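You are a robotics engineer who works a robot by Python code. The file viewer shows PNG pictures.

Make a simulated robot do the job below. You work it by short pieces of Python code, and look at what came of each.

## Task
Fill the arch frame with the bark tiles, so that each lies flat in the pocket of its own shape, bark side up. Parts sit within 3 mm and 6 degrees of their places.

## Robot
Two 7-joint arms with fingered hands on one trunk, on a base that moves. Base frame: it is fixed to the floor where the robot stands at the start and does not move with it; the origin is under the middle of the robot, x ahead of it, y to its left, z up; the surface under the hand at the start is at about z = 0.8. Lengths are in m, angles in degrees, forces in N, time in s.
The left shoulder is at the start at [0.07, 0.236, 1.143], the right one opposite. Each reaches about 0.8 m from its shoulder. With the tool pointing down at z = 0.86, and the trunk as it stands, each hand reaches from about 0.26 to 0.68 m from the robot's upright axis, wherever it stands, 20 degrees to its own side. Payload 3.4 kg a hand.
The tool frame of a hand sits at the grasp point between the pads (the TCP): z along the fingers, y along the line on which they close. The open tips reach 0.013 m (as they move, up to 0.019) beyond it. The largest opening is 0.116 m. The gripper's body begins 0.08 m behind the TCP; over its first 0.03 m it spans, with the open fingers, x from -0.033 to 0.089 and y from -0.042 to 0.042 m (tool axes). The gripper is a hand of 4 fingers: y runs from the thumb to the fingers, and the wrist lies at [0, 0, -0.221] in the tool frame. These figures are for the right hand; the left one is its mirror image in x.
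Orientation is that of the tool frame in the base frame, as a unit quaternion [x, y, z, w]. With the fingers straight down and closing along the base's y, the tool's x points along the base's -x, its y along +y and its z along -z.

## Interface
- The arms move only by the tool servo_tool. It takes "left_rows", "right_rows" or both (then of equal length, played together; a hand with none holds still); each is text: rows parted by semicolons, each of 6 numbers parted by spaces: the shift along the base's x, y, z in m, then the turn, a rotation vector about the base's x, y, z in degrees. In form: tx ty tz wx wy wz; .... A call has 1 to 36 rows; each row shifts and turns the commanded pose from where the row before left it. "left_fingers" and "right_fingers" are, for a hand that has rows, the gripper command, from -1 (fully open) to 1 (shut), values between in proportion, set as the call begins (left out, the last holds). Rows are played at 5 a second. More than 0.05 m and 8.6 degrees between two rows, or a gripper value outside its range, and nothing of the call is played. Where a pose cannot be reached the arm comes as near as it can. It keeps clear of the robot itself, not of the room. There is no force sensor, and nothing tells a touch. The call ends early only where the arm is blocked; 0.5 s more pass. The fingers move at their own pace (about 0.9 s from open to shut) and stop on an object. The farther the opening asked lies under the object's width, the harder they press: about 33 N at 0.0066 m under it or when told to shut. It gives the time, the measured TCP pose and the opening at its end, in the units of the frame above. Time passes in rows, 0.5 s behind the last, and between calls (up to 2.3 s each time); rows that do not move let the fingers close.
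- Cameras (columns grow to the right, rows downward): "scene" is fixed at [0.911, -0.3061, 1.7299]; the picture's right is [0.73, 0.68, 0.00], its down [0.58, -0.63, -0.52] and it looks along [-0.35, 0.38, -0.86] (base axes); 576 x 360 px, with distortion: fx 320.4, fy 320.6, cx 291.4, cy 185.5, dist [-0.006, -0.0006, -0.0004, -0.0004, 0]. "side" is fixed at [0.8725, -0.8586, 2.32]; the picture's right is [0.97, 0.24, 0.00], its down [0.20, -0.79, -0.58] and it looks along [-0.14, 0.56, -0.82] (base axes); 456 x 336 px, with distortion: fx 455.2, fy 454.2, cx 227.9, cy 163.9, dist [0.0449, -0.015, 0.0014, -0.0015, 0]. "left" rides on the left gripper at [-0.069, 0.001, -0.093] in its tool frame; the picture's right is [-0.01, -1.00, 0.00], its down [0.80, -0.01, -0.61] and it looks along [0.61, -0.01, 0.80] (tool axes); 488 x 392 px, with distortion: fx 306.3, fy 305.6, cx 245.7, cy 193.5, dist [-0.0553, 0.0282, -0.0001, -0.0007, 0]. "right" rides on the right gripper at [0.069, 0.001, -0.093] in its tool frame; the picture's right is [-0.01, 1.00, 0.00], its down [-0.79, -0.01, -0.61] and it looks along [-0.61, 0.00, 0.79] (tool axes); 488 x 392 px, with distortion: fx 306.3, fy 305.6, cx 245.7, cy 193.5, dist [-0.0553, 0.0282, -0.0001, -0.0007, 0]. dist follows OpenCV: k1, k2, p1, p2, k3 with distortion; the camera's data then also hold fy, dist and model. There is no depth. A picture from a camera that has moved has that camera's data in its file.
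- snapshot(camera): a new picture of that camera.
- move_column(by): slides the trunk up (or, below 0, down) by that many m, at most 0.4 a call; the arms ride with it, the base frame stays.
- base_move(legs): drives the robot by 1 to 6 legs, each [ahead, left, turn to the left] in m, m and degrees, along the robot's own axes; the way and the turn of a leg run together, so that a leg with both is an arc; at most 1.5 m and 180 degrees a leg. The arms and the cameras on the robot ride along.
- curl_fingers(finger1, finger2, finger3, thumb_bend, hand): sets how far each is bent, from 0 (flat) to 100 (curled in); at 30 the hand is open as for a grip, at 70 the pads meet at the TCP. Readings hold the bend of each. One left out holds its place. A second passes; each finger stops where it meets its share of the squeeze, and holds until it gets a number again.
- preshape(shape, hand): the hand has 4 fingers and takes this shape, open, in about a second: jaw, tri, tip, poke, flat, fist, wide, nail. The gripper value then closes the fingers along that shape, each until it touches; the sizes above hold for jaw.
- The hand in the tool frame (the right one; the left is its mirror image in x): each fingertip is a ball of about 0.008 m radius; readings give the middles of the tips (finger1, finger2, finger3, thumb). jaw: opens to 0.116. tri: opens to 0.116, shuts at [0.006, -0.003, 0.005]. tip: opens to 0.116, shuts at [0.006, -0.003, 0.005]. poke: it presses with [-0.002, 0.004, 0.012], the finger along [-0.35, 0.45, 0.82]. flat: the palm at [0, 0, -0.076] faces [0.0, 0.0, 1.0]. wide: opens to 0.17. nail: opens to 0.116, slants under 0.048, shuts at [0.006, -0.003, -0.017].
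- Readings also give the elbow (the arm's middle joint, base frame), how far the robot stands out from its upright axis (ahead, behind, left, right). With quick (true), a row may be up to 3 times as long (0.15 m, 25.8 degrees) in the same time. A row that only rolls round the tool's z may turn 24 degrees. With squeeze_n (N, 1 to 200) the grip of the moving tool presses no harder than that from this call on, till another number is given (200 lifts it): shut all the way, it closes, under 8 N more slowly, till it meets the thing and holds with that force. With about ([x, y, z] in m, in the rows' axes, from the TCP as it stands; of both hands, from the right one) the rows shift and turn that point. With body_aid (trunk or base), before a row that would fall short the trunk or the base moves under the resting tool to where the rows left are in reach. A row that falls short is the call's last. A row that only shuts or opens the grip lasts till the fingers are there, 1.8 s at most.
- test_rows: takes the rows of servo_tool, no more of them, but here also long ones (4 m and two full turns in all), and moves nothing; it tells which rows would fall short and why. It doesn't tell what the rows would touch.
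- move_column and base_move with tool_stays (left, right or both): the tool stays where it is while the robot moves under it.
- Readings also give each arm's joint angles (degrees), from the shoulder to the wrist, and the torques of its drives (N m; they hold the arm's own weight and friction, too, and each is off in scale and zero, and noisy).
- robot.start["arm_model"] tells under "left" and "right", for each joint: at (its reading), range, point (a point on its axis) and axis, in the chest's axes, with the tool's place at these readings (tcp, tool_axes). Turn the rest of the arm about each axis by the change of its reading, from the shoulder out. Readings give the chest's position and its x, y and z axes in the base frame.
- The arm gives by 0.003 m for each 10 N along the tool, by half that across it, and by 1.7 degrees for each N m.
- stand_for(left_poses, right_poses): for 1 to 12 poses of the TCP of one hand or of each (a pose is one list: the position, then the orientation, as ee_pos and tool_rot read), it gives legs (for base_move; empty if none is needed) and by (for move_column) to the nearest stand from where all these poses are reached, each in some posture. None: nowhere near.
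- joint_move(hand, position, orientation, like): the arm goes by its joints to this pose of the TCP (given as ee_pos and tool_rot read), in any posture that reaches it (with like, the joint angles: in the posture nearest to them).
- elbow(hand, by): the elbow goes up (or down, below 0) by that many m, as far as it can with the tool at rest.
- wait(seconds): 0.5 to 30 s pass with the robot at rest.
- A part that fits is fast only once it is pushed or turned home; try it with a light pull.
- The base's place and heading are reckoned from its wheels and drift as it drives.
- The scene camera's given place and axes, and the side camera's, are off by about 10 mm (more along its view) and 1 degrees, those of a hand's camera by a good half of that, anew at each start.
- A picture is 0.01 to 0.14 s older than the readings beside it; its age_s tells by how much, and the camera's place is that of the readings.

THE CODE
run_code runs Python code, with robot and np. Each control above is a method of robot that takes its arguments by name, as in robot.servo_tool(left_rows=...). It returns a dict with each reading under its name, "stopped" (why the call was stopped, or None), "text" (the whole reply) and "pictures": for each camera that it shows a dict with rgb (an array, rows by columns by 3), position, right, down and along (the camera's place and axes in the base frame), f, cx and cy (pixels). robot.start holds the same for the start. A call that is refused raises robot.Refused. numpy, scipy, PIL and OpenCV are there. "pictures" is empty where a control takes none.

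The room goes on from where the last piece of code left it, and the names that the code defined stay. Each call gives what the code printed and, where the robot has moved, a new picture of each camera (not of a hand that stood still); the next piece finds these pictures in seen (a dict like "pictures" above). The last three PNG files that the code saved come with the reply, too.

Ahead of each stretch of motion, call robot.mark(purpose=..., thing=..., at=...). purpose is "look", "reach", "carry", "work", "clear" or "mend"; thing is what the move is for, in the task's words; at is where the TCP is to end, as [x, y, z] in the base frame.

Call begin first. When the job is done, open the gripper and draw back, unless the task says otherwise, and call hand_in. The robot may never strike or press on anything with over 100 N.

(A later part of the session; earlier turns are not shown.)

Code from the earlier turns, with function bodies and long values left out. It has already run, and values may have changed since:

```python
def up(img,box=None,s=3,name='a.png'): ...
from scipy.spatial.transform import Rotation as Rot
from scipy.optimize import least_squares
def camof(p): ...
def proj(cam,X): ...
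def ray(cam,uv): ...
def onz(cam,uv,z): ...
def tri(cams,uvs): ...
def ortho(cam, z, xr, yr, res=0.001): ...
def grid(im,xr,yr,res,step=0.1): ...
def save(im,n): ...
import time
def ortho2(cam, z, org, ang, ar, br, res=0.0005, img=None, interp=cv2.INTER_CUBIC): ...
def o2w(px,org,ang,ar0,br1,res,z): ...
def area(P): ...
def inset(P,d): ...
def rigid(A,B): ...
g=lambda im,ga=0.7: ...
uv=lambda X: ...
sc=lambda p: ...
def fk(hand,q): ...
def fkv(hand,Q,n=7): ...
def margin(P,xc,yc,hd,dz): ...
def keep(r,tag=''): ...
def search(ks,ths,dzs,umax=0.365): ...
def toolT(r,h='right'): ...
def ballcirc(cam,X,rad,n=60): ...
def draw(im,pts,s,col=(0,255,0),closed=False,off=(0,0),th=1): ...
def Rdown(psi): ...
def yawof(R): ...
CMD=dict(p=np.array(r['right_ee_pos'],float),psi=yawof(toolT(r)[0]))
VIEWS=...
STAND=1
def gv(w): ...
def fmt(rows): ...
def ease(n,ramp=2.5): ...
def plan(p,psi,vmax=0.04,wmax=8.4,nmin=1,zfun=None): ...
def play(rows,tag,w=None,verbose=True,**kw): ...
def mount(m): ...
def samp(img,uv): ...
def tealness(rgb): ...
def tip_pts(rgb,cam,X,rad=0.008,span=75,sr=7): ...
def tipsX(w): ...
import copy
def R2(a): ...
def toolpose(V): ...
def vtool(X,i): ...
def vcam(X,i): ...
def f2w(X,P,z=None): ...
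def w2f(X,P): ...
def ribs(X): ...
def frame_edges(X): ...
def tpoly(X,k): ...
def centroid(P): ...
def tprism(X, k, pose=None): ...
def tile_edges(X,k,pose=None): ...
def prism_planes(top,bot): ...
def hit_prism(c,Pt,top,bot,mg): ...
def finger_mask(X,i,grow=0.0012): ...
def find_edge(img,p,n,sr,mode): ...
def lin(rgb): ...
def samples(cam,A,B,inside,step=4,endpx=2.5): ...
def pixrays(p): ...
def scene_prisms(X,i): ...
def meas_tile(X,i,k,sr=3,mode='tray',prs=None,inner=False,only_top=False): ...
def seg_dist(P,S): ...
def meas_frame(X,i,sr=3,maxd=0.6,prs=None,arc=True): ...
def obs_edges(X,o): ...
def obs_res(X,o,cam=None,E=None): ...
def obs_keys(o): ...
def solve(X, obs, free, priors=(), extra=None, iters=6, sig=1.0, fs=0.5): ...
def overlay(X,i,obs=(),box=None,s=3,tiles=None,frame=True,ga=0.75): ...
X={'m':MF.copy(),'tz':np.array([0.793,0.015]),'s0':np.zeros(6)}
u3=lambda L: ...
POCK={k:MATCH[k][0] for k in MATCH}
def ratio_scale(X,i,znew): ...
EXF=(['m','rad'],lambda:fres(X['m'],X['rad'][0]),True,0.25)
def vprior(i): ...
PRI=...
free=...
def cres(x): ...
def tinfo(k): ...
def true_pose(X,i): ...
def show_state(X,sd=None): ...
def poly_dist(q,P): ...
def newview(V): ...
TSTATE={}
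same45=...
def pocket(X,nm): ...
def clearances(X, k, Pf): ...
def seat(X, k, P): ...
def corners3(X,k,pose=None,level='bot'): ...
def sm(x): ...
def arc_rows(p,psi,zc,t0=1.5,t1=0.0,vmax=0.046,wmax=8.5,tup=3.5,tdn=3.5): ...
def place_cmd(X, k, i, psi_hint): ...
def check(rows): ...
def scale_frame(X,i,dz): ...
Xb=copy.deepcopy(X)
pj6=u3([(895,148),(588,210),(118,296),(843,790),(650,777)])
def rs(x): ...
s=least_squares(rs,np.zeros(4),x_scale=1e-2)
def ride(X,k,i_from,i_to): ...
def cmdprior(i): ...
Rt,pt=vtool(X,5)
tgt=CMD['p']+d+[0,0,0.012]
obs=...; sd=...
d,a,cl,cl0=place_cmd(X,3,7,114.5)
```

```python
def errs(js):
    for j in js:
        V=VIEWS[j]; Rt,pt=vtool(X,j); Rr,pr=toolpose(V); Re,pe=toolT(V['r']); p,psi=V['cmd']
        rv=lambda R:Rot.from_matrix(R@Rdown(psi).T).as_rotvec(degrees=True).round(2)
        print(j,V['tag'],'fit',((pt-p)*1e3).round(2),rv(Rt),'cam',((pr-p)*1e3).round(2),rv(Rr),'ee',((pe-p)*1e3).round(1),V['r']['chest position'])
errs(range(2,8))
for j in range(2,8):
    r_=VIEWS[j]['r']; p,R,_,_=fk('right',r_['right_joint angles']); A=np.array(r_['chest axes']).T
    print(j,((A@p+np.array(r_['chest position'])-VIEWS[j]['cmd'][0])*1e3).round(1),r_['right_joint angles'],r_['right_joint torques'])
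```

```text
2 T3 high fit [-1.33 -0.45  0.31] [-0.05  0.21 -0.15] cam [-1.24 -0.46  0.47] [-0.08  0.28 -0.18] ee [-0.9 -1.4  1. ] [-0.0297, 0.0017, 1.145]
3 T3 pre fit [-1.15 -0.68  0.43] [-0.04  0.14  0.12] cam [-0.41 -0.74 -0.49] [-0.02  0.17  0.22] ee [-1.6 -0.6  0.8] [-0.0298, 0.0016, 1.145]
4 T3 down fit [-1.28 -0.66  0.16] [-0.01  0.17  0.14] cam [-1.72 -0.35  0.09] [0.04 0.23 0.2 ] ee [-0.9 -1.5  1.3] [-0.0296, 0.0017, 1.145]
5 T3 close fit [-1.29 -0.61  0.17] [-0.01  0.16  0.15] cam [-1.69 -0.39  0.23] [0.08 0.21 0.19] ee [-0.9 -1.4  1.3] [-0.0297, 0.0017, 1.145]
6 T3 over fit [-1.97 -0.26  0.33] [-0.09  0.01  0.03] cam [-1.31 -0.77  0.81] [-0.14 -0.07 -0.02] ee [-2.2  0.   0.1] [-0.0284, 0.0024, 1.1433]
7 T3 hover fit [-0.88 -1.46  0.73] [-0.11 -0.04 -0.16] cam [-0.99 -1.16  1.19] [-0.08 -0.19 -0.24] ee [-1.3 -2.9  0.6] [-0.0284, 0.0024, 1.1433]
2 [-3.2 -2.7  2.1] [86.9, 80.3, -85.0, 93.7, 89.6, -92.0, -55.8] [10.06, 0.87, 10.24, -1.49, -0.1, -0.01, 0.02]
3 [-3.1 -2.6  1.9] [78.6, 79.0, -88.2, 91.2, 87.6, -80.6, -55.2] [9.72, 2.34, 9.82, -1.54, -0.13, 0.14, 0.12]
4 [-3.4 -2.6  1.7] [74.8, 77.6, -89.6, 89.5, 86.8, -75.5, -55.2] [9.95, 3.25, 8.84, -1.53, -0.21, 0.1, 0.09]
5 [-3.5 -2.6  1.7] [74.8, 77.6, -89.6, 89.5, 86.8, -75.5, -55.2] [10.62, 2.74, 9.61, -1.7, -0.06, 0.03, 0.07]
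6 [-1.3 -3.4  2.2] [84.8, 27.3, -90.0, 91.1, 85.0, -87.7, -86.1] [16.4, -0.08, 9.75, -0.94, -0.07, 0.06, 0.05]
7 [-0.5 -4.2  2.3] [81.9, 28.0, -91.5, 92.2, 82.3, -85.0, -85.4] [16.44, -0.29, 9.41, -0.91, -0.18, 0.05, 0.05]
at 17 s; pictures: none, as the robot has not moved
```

```python
def snap(tag):
    pic=robot.snapshot(camera='right')['pictures']['right']; L=VIEWS[-1]
    V=dict(tag=tag,stand=STAND,cam=camof(pic),r=L['r'],cmd=L['cmd'],tiles=dict(L.get('tiles',{}))); VIEWS.append(V)
    i=len(VIEWS)-1; X['v%d'%i]=X['v%d'%(i-1)].copy(); return i
i8=snap('T3 hover again')
for sr in (3,2.5):
    o=[meas_frame(X,8,sr=sr)]; solve(X,o,{'v8':None},[vprior(8)],[cmdprior(8)])
o=[meas_frame(X,7,sr=2.5)]; solve(X,o,{'v7':None},[vprior(7)],[cmdprior(7)])
errs([7,8])
a_=VIEWS[7]['cam']['rgb'].astype(float);b_=VIEWS[8]['cam']['rgb'].astype(float)
save(np.clip(128+4*(b_-a_),0,255).astype(np.uint8).repeat(2,0).repeat(2,1),'a.png')
```

```text
7 T3 hover fit [-0.88 -1.45  0.73] [-0.11 -0.04 -0.16] cam [-0.99 -1.16  1.19] [-0.08 -0.19 -0.24] ee [-1.3 -2.9  0.6] [-0.0284, 0.0024, 1.1433]
8 T3 hover again fit [-0.89 -1.45  0.72] [-0.11 -0.04 -0.16] cam [-0.99 -1.16  1.19] [-0.08 -0.19 -0.24] ee [-1.3 -2.9  0.6] [-0.0284, 0.0024, 1.1433]
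at 17 s; pictures: a.png
```

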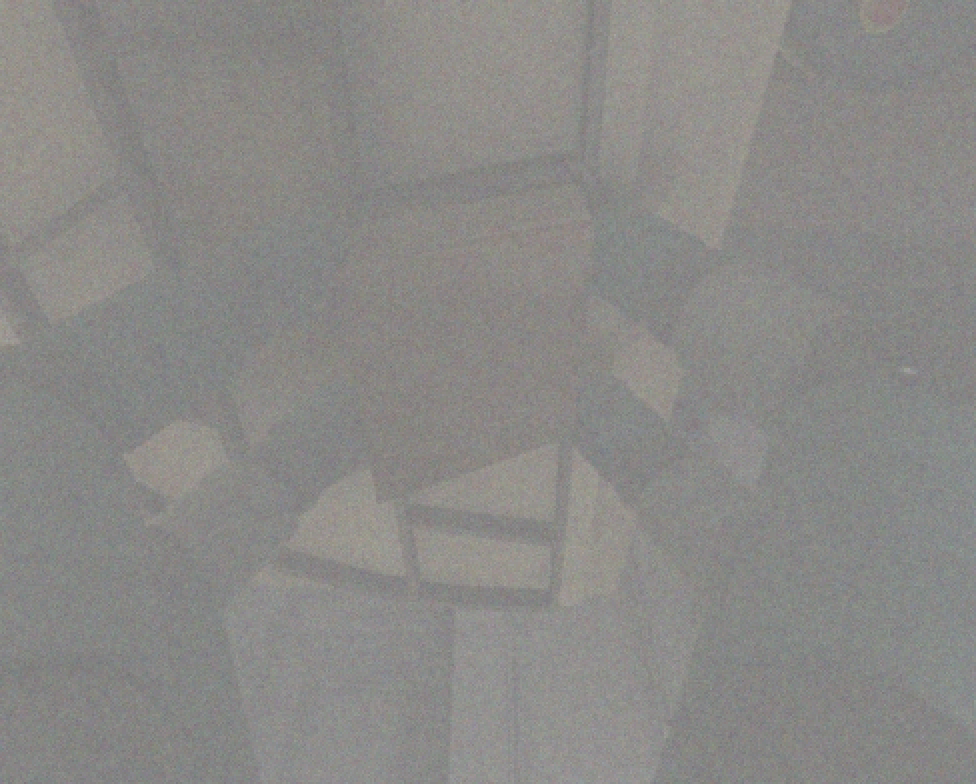

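```python
def loc_frame(i,k=None,src_i=None,srs=(5,3,2.5)):
    # camera pose of view i from the ribs (and placed tiles), with the held tile riding along
    for sr in srs:
        if k is not None:
            nm='p%d_%d'%(k,i); X[nm]=ride(X,k,src_i,i); VIEWS[i]['tiles'][k]=nm
        o=[meas_frame(X,i,sr=sr)]
        solve(X,o,{'v%d'%i:None},[vprior(i)],[cmdprior(i)])
    if k is not None: X[nm]=ride(X,k,src_i,i)
    return o
d,a,cl,cl0=place_cmd(X,3,7,114.5)
tgt=CMD['p']+d+[0,0,0.009]
i9=newview(play(plan(tgt,CMD['psi']+a,vmax=0.012,nmin=2),'T3 hover2'))
o=loc_frame(i9,3,5); errs([7,i9])
d,a,cl,cl0=place_cmd(X,3,i9,114.5); print(d,a,(cl0*1e3).round(1))
save(overlay(X,i9,o,box=(0,0,340,310),s=4),'a.png'); up(g(VIEWS[i9]['cam']['rgb']),(140,40,340,160),7,'b.png')
```

```text
9 T3 hover2 t 18.0 stopped None cmd [0.3136 0.3466 0.8491] 114.85 | ee-cmd mm [-1.7 -0.8  0.8] rot [-0.12 -0.19 -0.1 ] w 0.039 q [81.6, 27.3, -91.7, 91.4, 82.1, -84.8, -86.0]
7 T3 hover fit [-0.88 -1.45  0.73] [-0.11 -0.04 -0.16] cam [-0.99 -1.16  1.19] [-0.08 -0.19 -0.24] ee [-1.3 -2.9  0.6] [-0.0284, 0.0024, 1.1433]
9 T3 hover2 fit [-1.02 -0.36  1.07] [-0.21 -0.03  0.1 ] cam [-1.03 -1.82  0.82] [-0.31 -0.11 -0.01] ee [-1.7 -0.8  0.8] [-0.0284, 0.0024, 1.1433]
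[ 0.00013838 -0.00106368 -0.00933286] -0.26015317795892906 [[ 0.9  1.1]
 [ 1.5  1.7]
 [ 0.2  0.6]
 [-0.2 -0.1]]
at 18 s; pictures: scene, right, side, a.png, b.png
```

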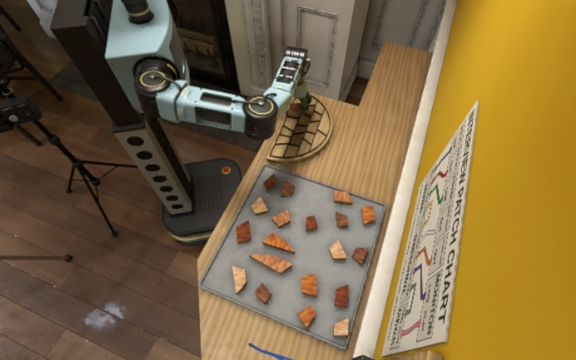

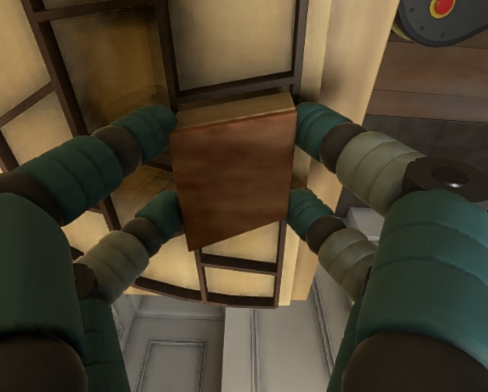

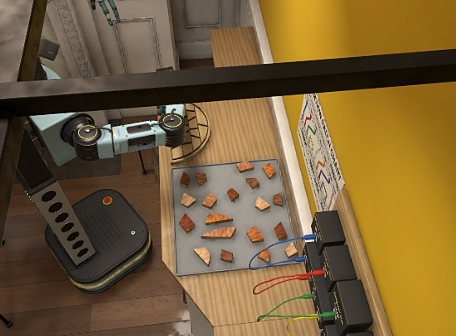

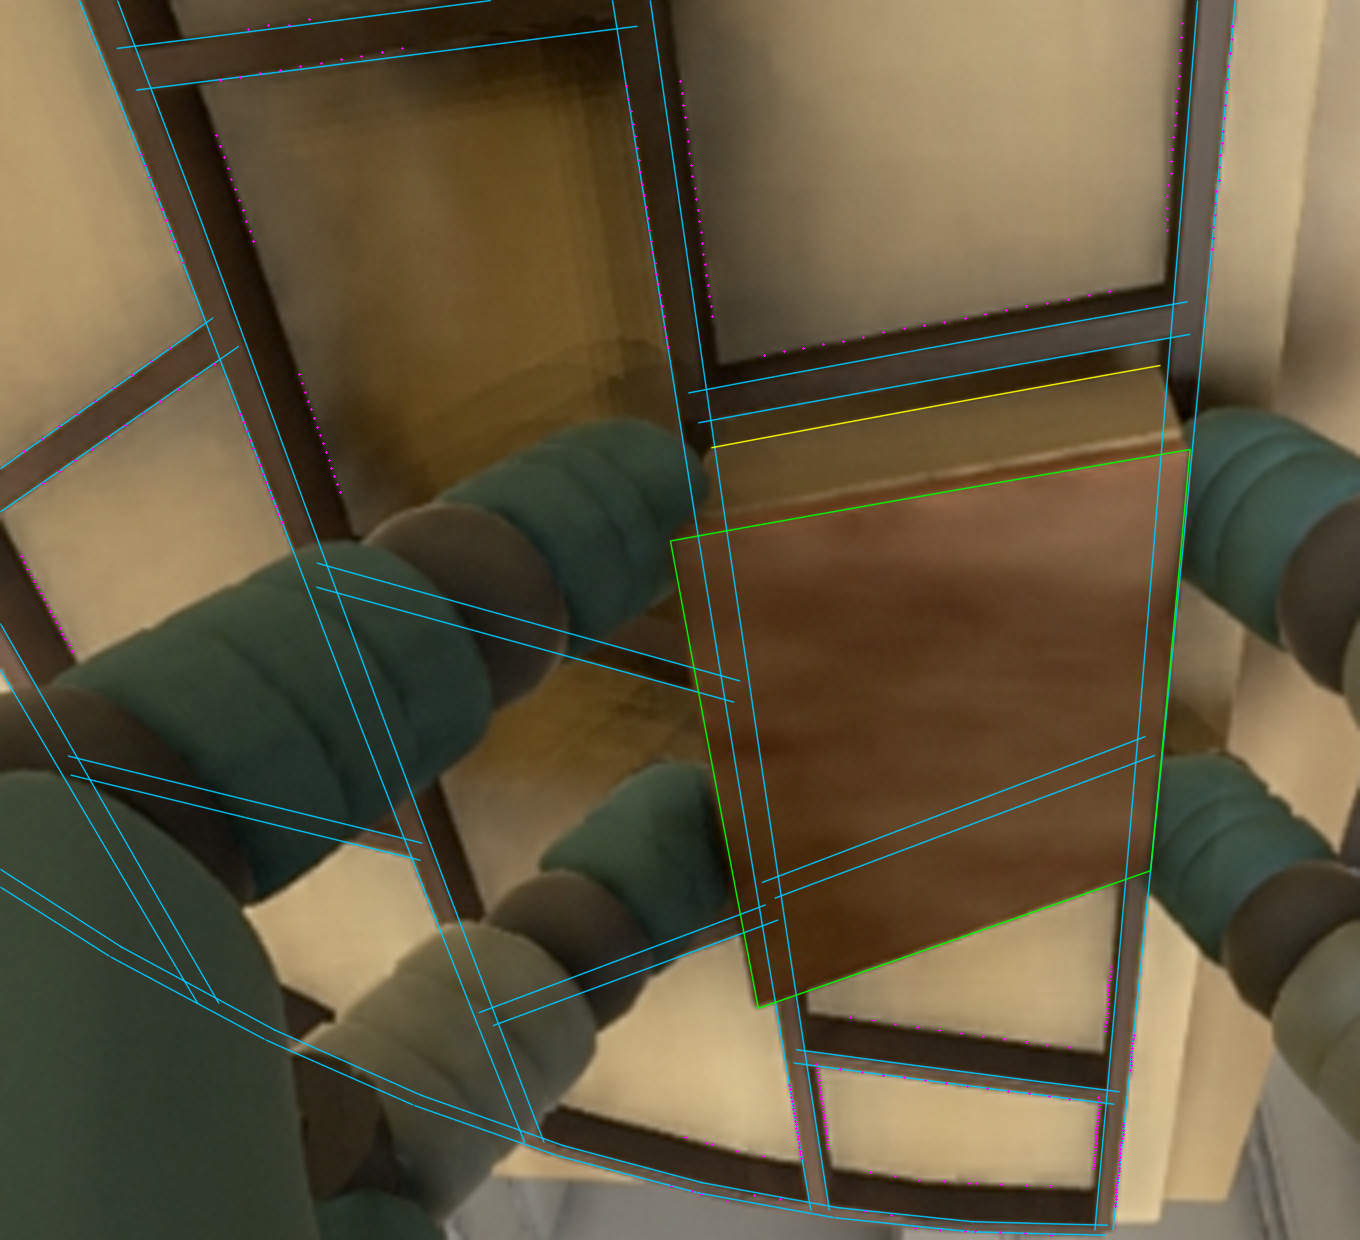

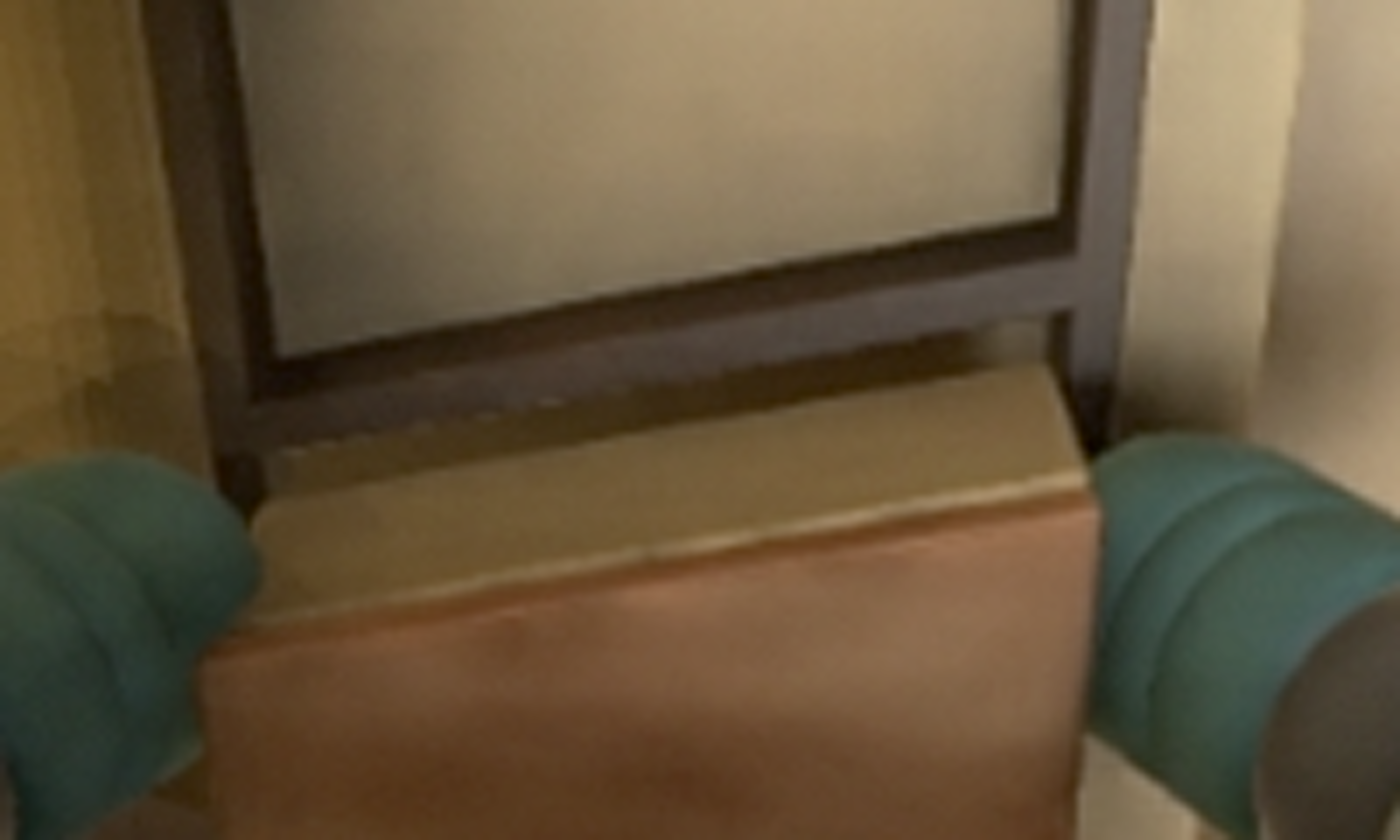

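```python
rows=np.array([[0.00008,-0.0006,-0.0008,0,0,-0.1],[0,0,-0.002,0,0,0],[0,0,-0.002,0,0,0],[0,0,-0.001,0,0,0]])
i10=newview(play(rows,'T3 in'))
o=loc_frame(i10,3,5); errs([7,9,i10])
d,a,cl,cl0=place_cmd(X,3,i10,114.5); print(d,a,(cl0*1e3).round(1))
save(overlay(X,i10,o,box=(0,0,340,310),s=4),'a.png'); up(g(VIEWS[i10]['cam']['rgb']),(140,40,340,160),7,'b.png')
```

```text
10 T3 in t 19.4 stopped None cmd [0.3137 0.346  0.8433] 114.75 | ee-cmd mm [-1.8 -1.1  0.1] rot [-0.09 -0.35 -0.  ] w 0.0389 q [81.0, 27.5, -92.0, 91.6, 81.5, -84.2, -85.9]
7 T3 hover fit [-0.88 -1.45  0.73] [-0.11 -0.04 -0.16] cam [-0.99 -1.16  1.19] [-0.08 -0.19 -0.24] ee [-1.3 -2.9  0.6] [-0.0284, 0.0024, 1.1433]
9 T3 hover2 fit [-1.02 -0.36  1.07] [-0.21 -0.03  0.1 ] cam [-1.03 -1.82  0.82] [-0.31 -0.11 -0.01] ee [-1.7 -0.8  0.8] [-0.0284, 0.0024, 1.1433]
10 T3 in fit [-1.64 -1.33  0.85] [-0.15 -0.04  0.21] cam [-0.49 -1.13  1.71] [-0.12 -0.15  0.13] ee [-1.8 -1.1  0.1] [-0.0284, 0.0024, 1.1433]
[ 0.00067856  0.0004887  -0.00331702] -0.27205416056317905 [[-0.2 -0. ]
 [ 0.5  0.8]
 [ 1.4  1.7]
 [ 0.4  0.5]]
at 19 s; pictures: scene, right, side, a.png, b.png
```

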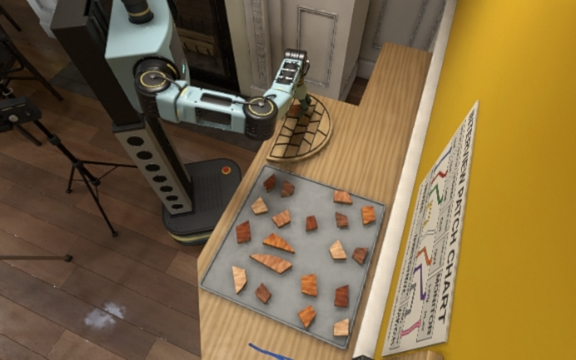

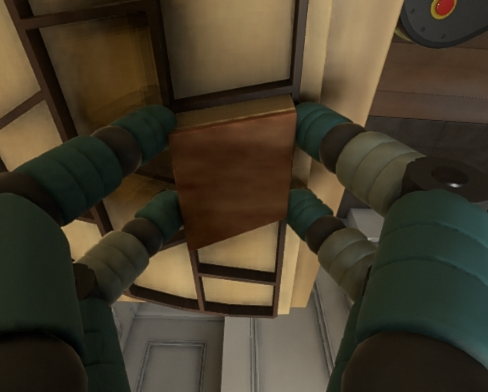

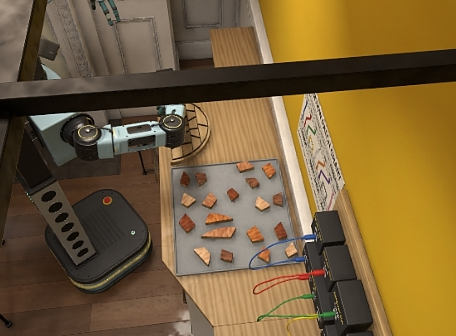

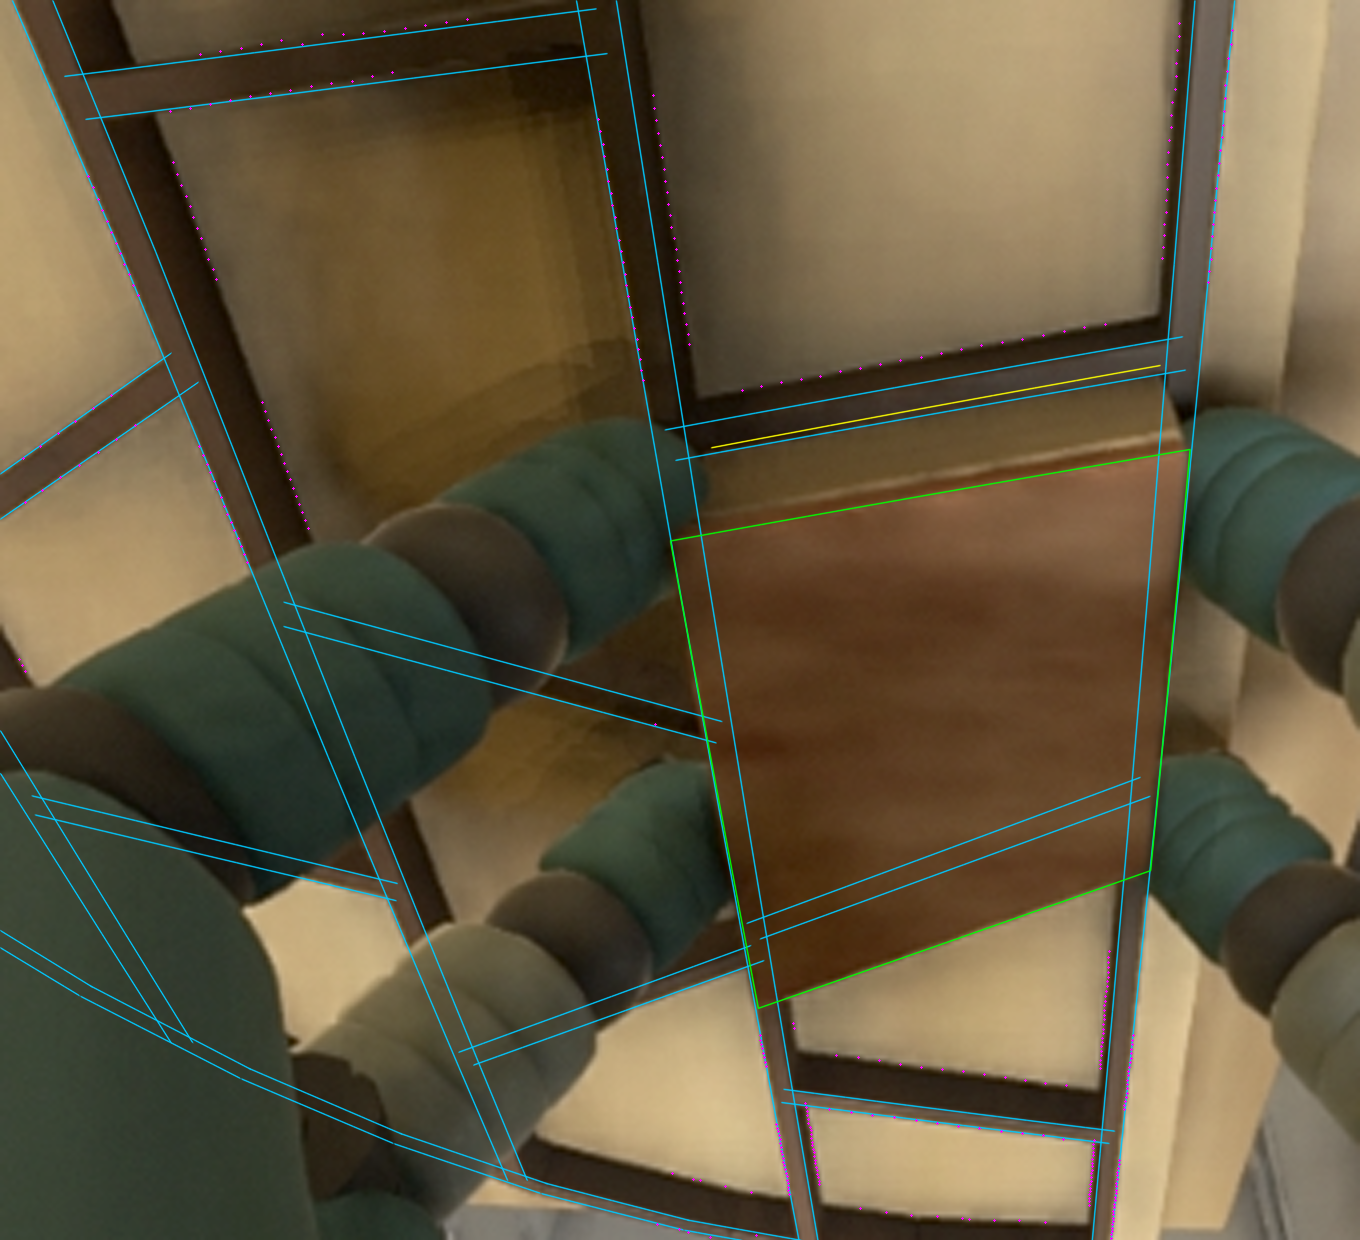

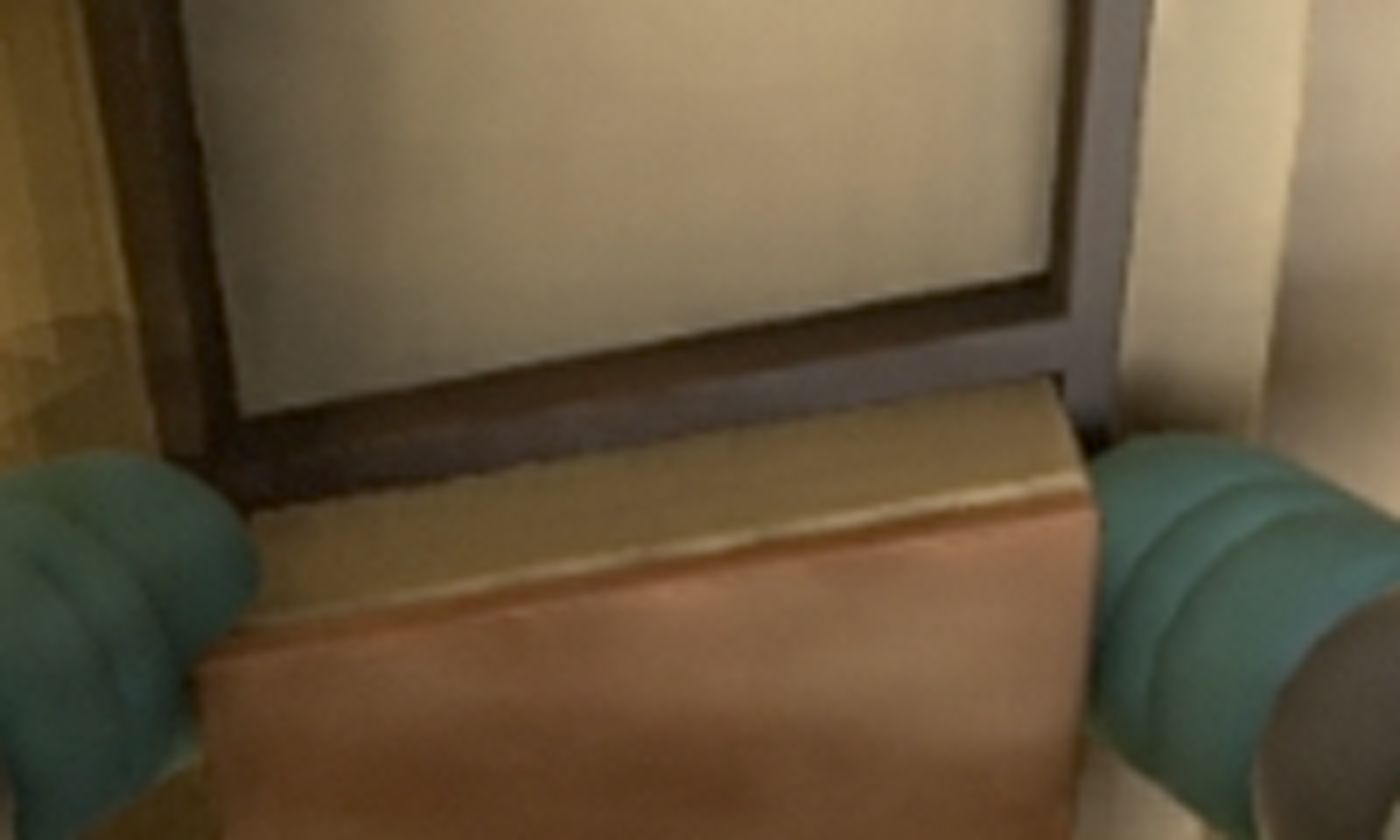

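```python
robot.mark(purpose='clear',thing='bark tile in the third pocket of the bottom row',at=(CMD['p']+[0,0,0.03]).round(3).tolist())
i11=newview(play(np.zeros((1,6)),'T3 open',w=0.053))
def seated_pose(X,k):
    P=corners3(X,k); Qf,a=seat(X,k,w2f(X,P)); Qw=f2w(X,Qf,0.0); c=centroid(tpoly(X,k))
    cn=Qw[:,:2].mean(0)+R2(a)@(c-P[:,:2].mean(0))
    return np.r_[cn-c,X['fp'][3]-X['tz'][0],0,0,a]
X['q3']=seated_pose(X,3); TSTATE[3]='q3'; VIEWS[i11]['tiles']=dict(TSTATE)
X['v%d'%i11]=X['v%d'%i10].copy()
o=loc_frame(i11,srs=(3,2.5))
for sr in (6,3,2.5):
    ot=meas_tile(X,i11,3,sr=sr,mode='any',only_top=True); sd=solve(X,[ot],{'q3':[0,1,2,5]})
print((X['q3']-seated_pose(X,3))*1e3,sd,(clearances(X,3,w2f(X,corners3(X,3,'q3')))*1e3).round(1))
errs([i10,i11])
save(overlay(X,i11,o+[ot],box=(100,50,340,310),s=4.5),'a.png')
```

```text
11 T3 open t 20.3 stopped None cmd [0.3137 0.346  0.8433] 114.75 | ee-cmd mm [-1.5 -1.3  0.2] rot [-0.09 -0.35 -0.  ] w 0.0523 q [81.0, 27.5, -92.0, 91.6, 81.5, -84.2, -85.9]
[ 0.02804643 -0.7232719  -0.37639533  0.          0.         -3.76649918] {'q3': array([6.98093978e-05, 1.10086342e-04, 1.89449788e-04, 2.87088419e-03])} [[0.5 0.3]
 [0.2 0. ]
 [1.  0.9]
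 [1.4 1.1]]
10 T3 in fit [-1.64 -1.33  0.85] [-0.15 -0.04  0.21] cam [-0.49 -1.13  1.71] [-0.12 -0.15  0.13] ee [-1.8 -1.1  0.1] [-0.0284, 0.0024, 1.1433]
11 T3 open fit [-1.38 -1.55  0.93] [-0.17 -0.05  0.2 ] cam [-0.17 -1.26  1.78] [-0.14 -0.16  0.11] ee [-1.5 -1.3  0.2] [-0.0284, 0.0024, 1.1433]
at 20 s; pictures: scene, right, side, a.png
```

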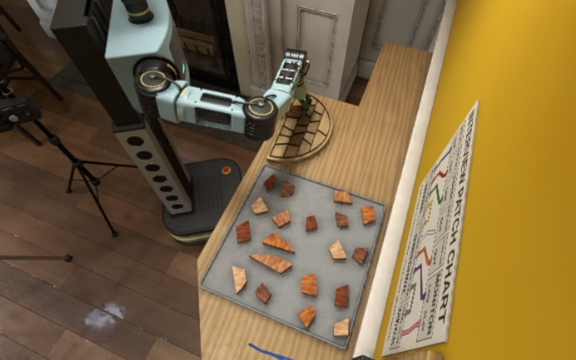

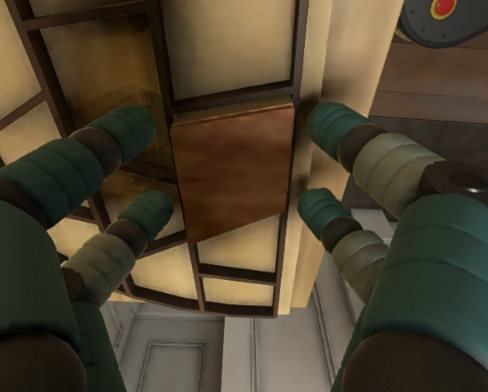

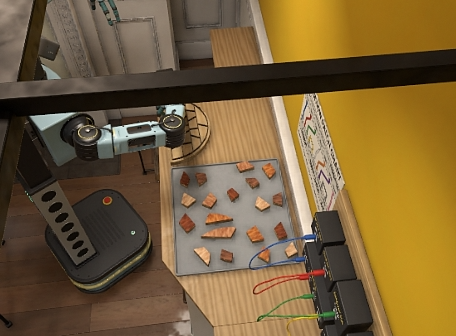

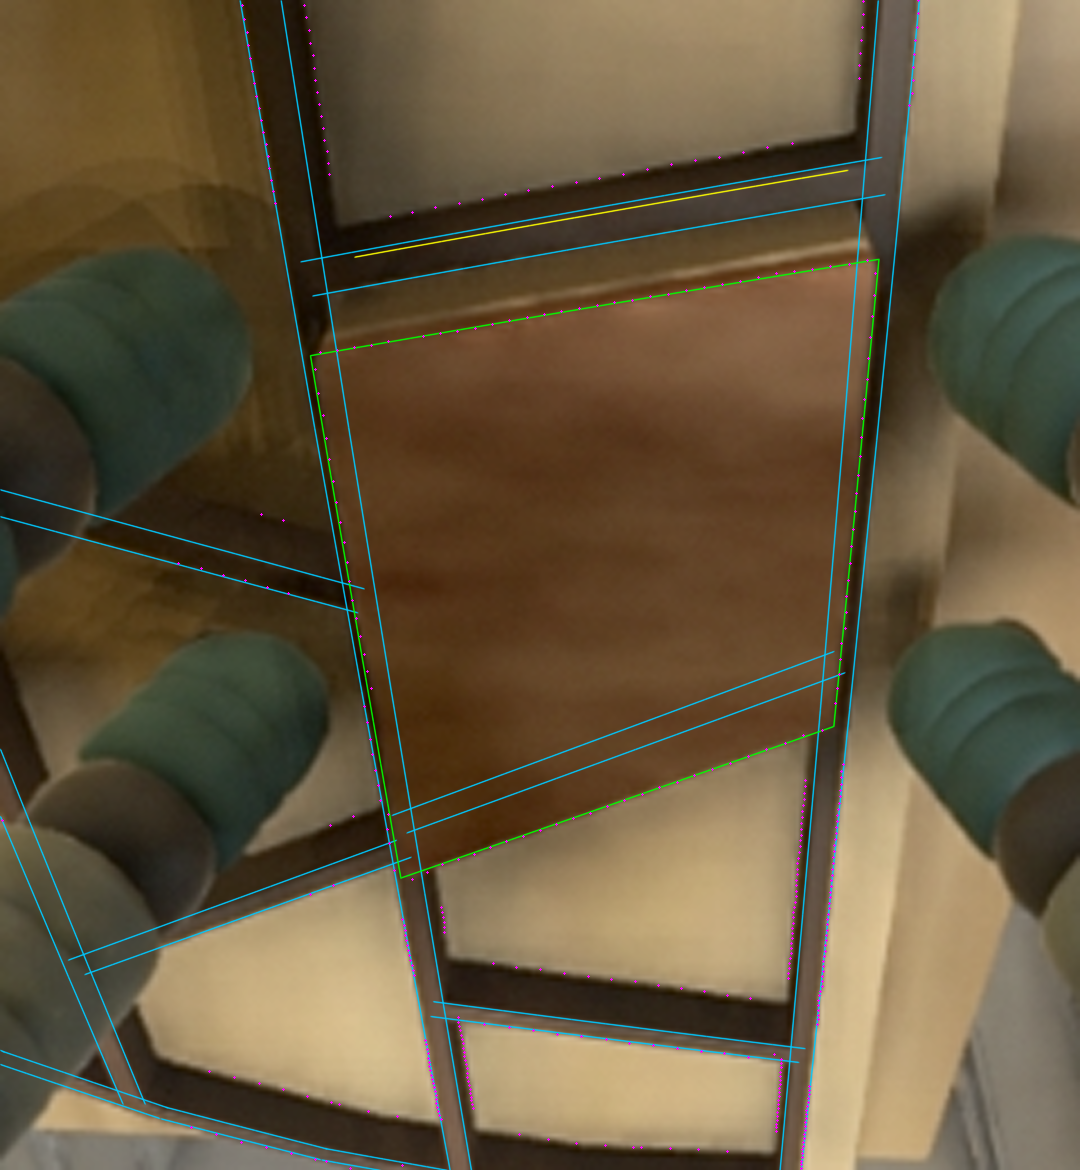

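```python
src3=r'''
def remeasure(i,what,sr=2.5):
    for w in what:
        if w=='f': OBS[(i,'f')]=meas_frame(X,i,sr=sr)
        else:
            st=VIEWS[i].get('tiles',{}).get(w)
            if isinstance(st,str) and st[0]=='q':
                o=meas_tile(X,i,w,sr=sr,mode='any',only_top=True)
                if o: o['w']=0.5
            else: o=meas_tile(X,i,w,sr=sr)
            OBS[(i,w)]=o
def samepose(i,j,s=0.0002):
    return (['v%d'%i,'v%d'%j],lambda:np.r_[(vtool(X,i)[1]-vtool(X,j)[1])/s,Rot.from_matrix(vtool(X,i)[0]@vtool(X,j)[0].T).as_rotvec()/(s*5)],False)
def seatc(k):
    return (['q%d'%k,'fp','tz'],lambda:np.array([(X['q%d'%k][2]-X['fp'][3]+X['tz'][0])/0.0001]),False)
def shapec(k):
    def f():
        P=X['t%d'%k].reshape(-1,2); gk=X['g%d'%k]; Pf=(P-P.mean(0))@R2(gk[2]).T+gk[:2]
        return (clearances(X,k,Pf).ravel()-X['cl'][0])/0.0003
    return (['g%d'%k,'t%d'%k,'cl','fg','fr','d'+POCK[k][0]],f,True)
def init_g(k):
    P=X['t%d'%k].reshape(-1,2); Q,a=seat(X,k,P); X['g%d'%k]=np.r_[Q.mean(0),a]
def BA(iters=3,shape=(),verbose=True):
    obs=[o for o in OBS.values() if o is not None]; vs=sorted({o['i'] for o in obs})
    free={k:None for k in ['m','rad','tz','tb','fp','fg','fr','dA','dB','dC','dD','s0']+['t%d'%k for k in range(1,21)]+['v%d'%i for i in vs]+[k for k in X if k.startswith('co')]}
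    if 's2' in X: free['s2']=None
    ex=[EXF]+[cmdprior(i) for i in vs if i>=2]+[samepose(*p) for p in SAME if p[0] in vs and p[1] in vs]
    pri=PRI+[vprior(i) for i in vs]+[('tb',0.0002,0.0003)]+[('t%d'%k,X['t%d'%k].copy(),0.01) for k in range(1,21)]+[(k,0,np.array([.003,.003,.002,.01,.01,.01])) for k in X if k.startswith('co')]
    for o in obs:
        if o['obj'][0]=='t' and isinstance(o['obj'][2],str):
            nm=o['obj'][2]
            if nm not in free:
                free[nm]=[0,1,2,5] if nm[0]=='q' else [0,1,5]; pri.append((nm,X[nm].copy(),np.array([.003,.003,.003,.1,.1,.1])))
                if nm[0]=='q': ex.append(seatc(o['obj'][1]))
    for k in shape:
        init_g(k); free['g%d'%k]=None; free['cl']=None; ex.append(shapec(k))
    sd=solve(X,obs,free,pri,ex,iters=iters)
    if verbose: show_state(X,sd); print('  cl',X['cl'],'co',{k:(X[k]*1e3).round(2).tolist() for k in X if k.startswith('co')})
    return sd
def ontray(): return [k for k in range(1,21) if k not in TSTATE]
def grip_geom(k,side,kind=None,xp=None,extra=0.010):
    c,a,L=tinfo(k); A=R2(np.radians(a))
    lo,hi=max(L[0,0],L[3,0]),min(L[1,0],L[2,0]); w=(L[2,1]+L[3,1]-L[0,1]-L[1,1])/2; yc=L[:,1].mean()
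    if kind is None: kind=4 if hi-lo>=0.0375 else 2
    if kind==4: xt=(lo+hi)/2 if xp is None else xp
    else:
        if xp is None: xp=np.clip(0,lo+0.006,hi-0.006)
        xt=xp-side*0.019*(1 if kind==2 else -1)
    tips=lambda ww:c+(np.array([xt,yc])+tipsX(ww)[:,:2]*side)@A.T
    own=poly_dist(tips(w-0.005),tpoly(X,k))-0.008
    oth={j:(poly_dist(tips(w+extra),tpoly(X,j))-0.008).min() for j in ontray() if j!=k}; j=min(oth,key=oth.get)
    return dict(k=k,side=side,kind=kind,xp=xp,xy=c+A@[xt,yc],psi=a+(180 if side>0 else 0),w=w,lo=lo,hi=hi,own=own,near=(j,oth[j]),tips=tips(w+extra))
'''
exec(src3)
X['cl']=np.array([0.0008]); SAME=[(4,5),(10,11,0.0003)]; OBS={}
remeasure(0,[k for k in range(1,21) if k not in(4,5)]+['f']); remeasure(1,['f']); remeasure(2,[3,4,5,8,9,13]); remeasure(3,[3,4,5,7,8,9]); remeasure(4,[3,4,5,9]); remeasure(5,[3,4,5,9])
for j in (6,7,9,10): remeasure(j,['f'])
remeasure(11,['f',3])
t0=time.time(); BA(4); print(time.time()-t0)
for k in range(1,21):
    P=X['t%d'%k].reshape(-1,2); Q,a=seat(X,k,P); cl=clearances(X,k,Q)*1e3
    s='%2d %s cl %.2f sd %.2f '%(k,POCK[k],cl.mean(),cl.std())
    if len(P)==4 and k!=3:
        for side in (1,-1):
            G=grip_geom(k,side); s+='| s%+d n%d psi %4.0f own %s near T%d %.0f '%(side,G['kind'],(G['psi']+180)%360-180,(G['own']*1e3).round().astype(int).tolist(),G['near'][0],G['near'][1]*1e3)
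        s+='w %.1f ov %.0f %.0f'%(G['w']*1e3,G['lo']*1e3,G['hi']*1e3)
    print(s)
```

```text
m [-3.98  4.31 -0.42] [ 0.43 -0.17 -0.38] tz [0.8062 0.0191] tb [-3.e-05] fp [0.3136 0.2879 0.429  0.8247] fr [0.0029 0.0071] fg [ 0.1695 -0.0004  0.0459  0.0878  0.1256]
  sd {'m': [0.19, 0.27, 0.37, 1.07, 1.83, 1.37], 'tz': [0.67, 0.13], 'fp': [0.39, 0.46, 1.71, 0.61], 'fr': [0.03, 0.08]}
  cl [0.0008] co {'co1': [-1.09, -0.89, 0.67, -1.84, 0.39, 0.79]}
1.4563791751861572
 1 C1 cl 1.08 sd 0.20 | s+1 n2 psi   90 own [-2, 18, -2, -3] near T2 -8 | s-1 n2 psi  -90 own [-3, 13, 3, -2] near T2 13 w 32.8 ov -7 18
 2 B1 cl 1.07 sd 0.19 | s+1 n2 psi  123 own [-3, 17, 2, -2] near T1 9 | s-1 n2 psi  -57 own [-2, 1, 17, -3] near T1 9 w 36.6 ov -13 12
 3 A3 cl 0.75 sd 0.02 
 4 B6 cl 1.12 sd 0.62 | s+1 n4 psi -146 own [-2, -3, -3, -2] near T9 21 | s-1 n4 psi   34 own [-3, -2, -2, -3] near T9 21 w 36.7 ov -25 16
 5 B5 cl 0.57 sd 0.73 | s+1 n4 psi  -48 own [-3, -2, -2, -3] near T4 16 | s-1 n4 psi  132 own [-2, -3, -3, -2] near T4 16 w 37.9 ov -18 25
 6 A2 cl 0.78 sd 0.09 | s+1 n2 psi  -20 own [-3, 13, 5, -2] near T10 9 | s-1 n2 psi  160 own [-2, 1, 19, -3] near T1 9 w 41.5 ov -17 11
 7 B3 cl 0.82 sd 0.33 | s+1 n4 psi   73 own [-2, -3, -3, -2] near T6 9 | s-1 n4 psi -107 own [-3, -2, -2, -3] near T6 9 w 37.2 ov -19 23
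 8 A5 cl 1.07 sd 0.25 | s+1 n2 psi -123 own [-3, 22, 8, -2] near T7 13 | s-1 n2 psi   57 own [-2, 15, 14, -3] near T9 31 w 40.6 ov -8 16
 9 C4 cl 0.81 sd 0.18 | s+1 n2 psi  -43 own [-2, 11, 11, -3] near T13 20 | s-1 n2 psi  137 own [-3, 20, 3, -2] near T4 14 w 33.6 ov -19 10
10 A7 cl 1.48 sd 0.32 | s+1 n4 psi  143 own [-2, -3, -3, -2] near T11 22 | s-1 n4 psi  -37 own [-3, -2, -2, -3] near T11 22 w 39.8 ov -19 25
11 D2 cl 0.52 sd 0.27 
12 D1 cl 0.39 sd 0.11 
13 B2 cl 0.79 sd 0.14 | s+1 n2 psi  153 own [-2, 0, 16, -3] near T14 17 | s-1 n2 psi  -27 own [-3, 14, 2, -2] near T14 -1 w 37.4 ov -14 17
14 C2 cl 0.71 sd 1.49 | s+1 n2 psi  -80 own [-3, 12, 7, -2] near T13 -5 | s-1 n2 psi  100 own [-2, 1, 19, -3] near T13 15 w 33.0 ov -19 10
15 C5 cl 0.75 sd 0.18 | s+1 n2 psi  146 own [-2, 11, -3, -3] near T12 11 | s-1 n2 psi  -34 own [-3, -2, 14, -2] near T16 3 w 33.3 ov -20 13
16 A1 cl 1.27 sd 0.36 | s+1 n2 psi  -86 own [-3, 18, 13, -2] near T15 15 | s-1 n2 psi   94 own [-2, 20, 10, -3] near T15 18 w 40.3 ov -13 11
17 A4 cl 0.92 sd 0.38 | s+1 n4 psi  133 own [-2, -3, -3, -2] near T12 28 | s-1 n4 psi  -47 own [-3, -2, -2, -3] near T12 28 w 41.1 ov -23 20
18 C3 cl 1.47 sd 0.44 | s+1 n4 psi  123 own [-3, -2, -2, -3] near T20 22 | s-1 n4 psi  -57 own [-2, -3, -3, -2] near T20 22 w 31.9 ov -18 25
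19 A6 cl 1.17 sd 0.21 | s+1 n2 psi  164 own [-2, 13, 13, -3] near T17 -4 | s-1 n2 psi  -16 own [-3, 6, 21, -2] near T20 15 w 40.6 ov -17 9
20 B4 cl 0.36 sd 0.62 | s+1 n2 psi  -57 own [-3, 9, 15, -2] near T19 37 | s-1 n2 psi  123 own [-2, 2, 22, -3] near T18 12 w 37.8 ov -15 6
at 20 s; pictures: none, as the robot has not moved
```

```python
src4=r'''
def coff(): return X['co%d'%STAND]
def unwrap(psi,hint): return psi+360*np.round((hint-psi)/360)
def visible_tiles(i,maxd=0.33):
    cam=vcam(X,i); out=[]
    for k in ontray():
        c=np.r_[centroid(tpoly(X,k)),X['tz'].sum()]; Y=cam['R']@(c-cam['c'])
        if Y[2]>0.03 and np.linalg.norm(Y)<maxd:
            u=proj(cam,c)
            if -30<u[0]<520 and -30<u[1]<420: out.append(k)
    return out
NAME=lambda k:'bark tile for pocket %s of the %s row'%(POCK[k][1],{'A':'bottom','B':'second','C':'third','D':'top'}[POCK[k][0]])
JOB={}
def approach(k,side,hint,kind=None,xp=None,zc=0.887,extra=0.010,zpre=0.032,geom=None):
    G=(geom or grip_geom)(k,side,kind,xp,extra); JOB.clear(); JOB.update(k=k,side=side,kind=G['kind'],xp=xp,extra=extra,geom=geom or grip_geom)
    psi=unwrap(G['psi'],hint); tgt=np.r_[G['xy'],X['tz'].sum()+zpre]-coff()[:3]
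    rows=check(arc_rows(tgt,psi,zc,t0=2,t1=0.5))
    robot.mark(purpose='reach',thing=NAME(k),at=[round(float(v),3) for v in (*G['xy'],X['tz'].sum())])
    i=newview(play(rows,'T%d pre'%k,w=G['w']+extra)); JOB['pre']=i
    return i
def fit_pre(i,k,srs=(6,4,2.5)):
    vis=visible_tiles(i)
    for sr in srs:
        remeasure(i,vis,sr); o=[OBS[(i,j)] for j in vis]
        fr={'v%d'%i:None}; fr.update({'t%d'%j:None for j in vis})
        old=[b for key,b in OBS.items() if key[0]!=i and key[1] in vis and b is not None]
        solve(X,o+old,fr,[vprior(i)]+[('t%d'%j,X['t%d'%j].copy(),0.005) for j in vis],[cmdprior(i)])
    remeasure(i,vis,2.5); BA(2,verbose=False)
    G=JOB['geom'](k,JOB['side'],JOB['kind'],JOB['xp'],JOB['extra']); P=X['t%d'%k].reshape(-1,2); Q,a=seat(X,k,P); cl=clearances(X,k,Q)*1e3
    Rt,pt=vtool(X,i); o=OBS[(i,k)]
    print('T%d %s w %.1f clear %.2f sd %.2f rms %.2f n %d | off'%(k,POCK[k],G['w']*1e3,cl.mean(),cl.std(),obs_res(X,o).std(),len(o['e'])),((G['xy']-pt[:2])*1e3).round(1),'yaw %.1f'%((G['psi']-yawof(Rt)+180)%360-180),'own',(G['own']*1e3).round(1),'near T%d %.1f'%(G['near'][0],G['near'][1]*1e3),'tz',X['tz'].round(4))
    return G
def grasp(depth=0.0055,under=0.005,force=12,w_open=None):
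    # depth: middle of the pads below the tile's top
    k,i=JOB['k'],JOB['pre']; G=JOB['geom'](k,JOB['side'],JOB['kind'],JOB['xp'],JOB['extra']); Rt,pt=vtool(X,i)
    d=np.r_[G['xy'],X['tz'].sum()-depth+0.004]-pt; a=(G['psi']-yawof(Rt)+180)%360-180
    n=4; s=np.diff(ease(n)); h=np.array([0.45,0.4,0.15,0]); rows=np.c_[h*d[0],h*d[1],s*d[2],np.zeros((n,2)),h*a]
    i1=newview(play(rows,'T%d down'%k,w=w_open))
    i2=newview(play(np.zeros((1,6)),'T%d close'%k,w=G['w']-under,squeeze_n=force))
    nm='p%d_%d'%(k,i2); X[nm]=np.zeros(6); VIEWS[i2]['tiles'][k]=nm; SAME.append((i1,i2)); JOB.update(down=i1,close=i2,w=G['w'])
    vis=visible_tiles(i1,0.25)
    for sr in (5,3):
        remeasure(i1,vis,sr); solve(X,[OBS[(i1,j)] for j in vis],{'v%d'%i1:None},[vprior(i1)],[cmdprior(i1)])
    remeasure(i1,vis,2.5)
    Ra,pa=vtool(X,i1); X['v%d'%i2]=X['v%d'%i1].copy(); solve(X,[],{'v%d'%i2:None},[],[samepose(i1,i2)])
    for sr in (9,5,3):
        remeasure(i2,[k],sr); solve(X,[OBS[(i2,k)]],{nm:[0,1,5]})
    remeasure(i2,vis,2.5); BA(3,verbose=False)
    Rt,pt=vtool(X,i2); o=OBS[(i2,k)]; P=X['t%d'%k].reshape(-1,2); Q,a=seat(X,k,P); cl=clearances(X,k,Q)*1e3
    print('shift mm',(X[nm][:2]*1e3).round(2),'deg %.2f'%np.degrees(X[nm][5]),'rms %.2f'%obs_res(X,o).std(),'clear %.2f sd %.2f'%(cl.mean(),cl.std()),'in tool',(((corners3(X,k,nm,'top')-pt)@Rt)*1e3).round(1).tolist(),'tips',VIEWS[i2]['r']['right_fingertips'])
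    return i2
def view_pair(i,box,s=3,**kw):
    obs=[o for key,o in OBS.items() if key[0]==i]
    return overlay(X,i,obs,box=box,s=s,**kw)
'''
exec(src4)
i=approach(8,-1,57)
G=fit_pre(i,8); errs([i]); show_state(X)
save(view_pair(i,(0,0,488,392),2.5),'a.png')
```

```text
12 T8 pre t 24.7 stopped None cmd [0.6673 0.056  0.8567] 57.32 | ee-cmd mm [-0.5 -0.6  2.2] rot [-0.1  -0.05 -0.09] w 0.0499 q [78.8, 78.5, -88.0, 77.5, 89.7, -80.8, -94.1]
T8 A5 w 41.2 clear 0.91 sd 0.04 rms 0.16 n 110 | off [0.2 0.3] yaw -0.9 own [-2.5 14.7 14.8 -2.5] near T9 31.6 tz [0.8062 0.0192]
12 T8 pre fit [-0.9  -1.36  0.97] [-0.03  0.07 -0.02] cam [-0.85 -1.67  0.53] [-0.09  0.11 -0.04] ee [-0.5 -0.6  2.2] [-0.0288, 0.0014, 1.1449]
m [-3.97  4.25 -0.44] [ 0.44 -0.19 -0.4 ] tz [0.8062 0.0192] tb [-3.e-05] fp [0.3136 0.2878 0.4289 0.8248] fr [0.0029 0.0071] fg [ 0.1695 -0.0005  0.0459  0.0878  0.1255]
at 25 s; pictures: scene, right, side, a.png
```

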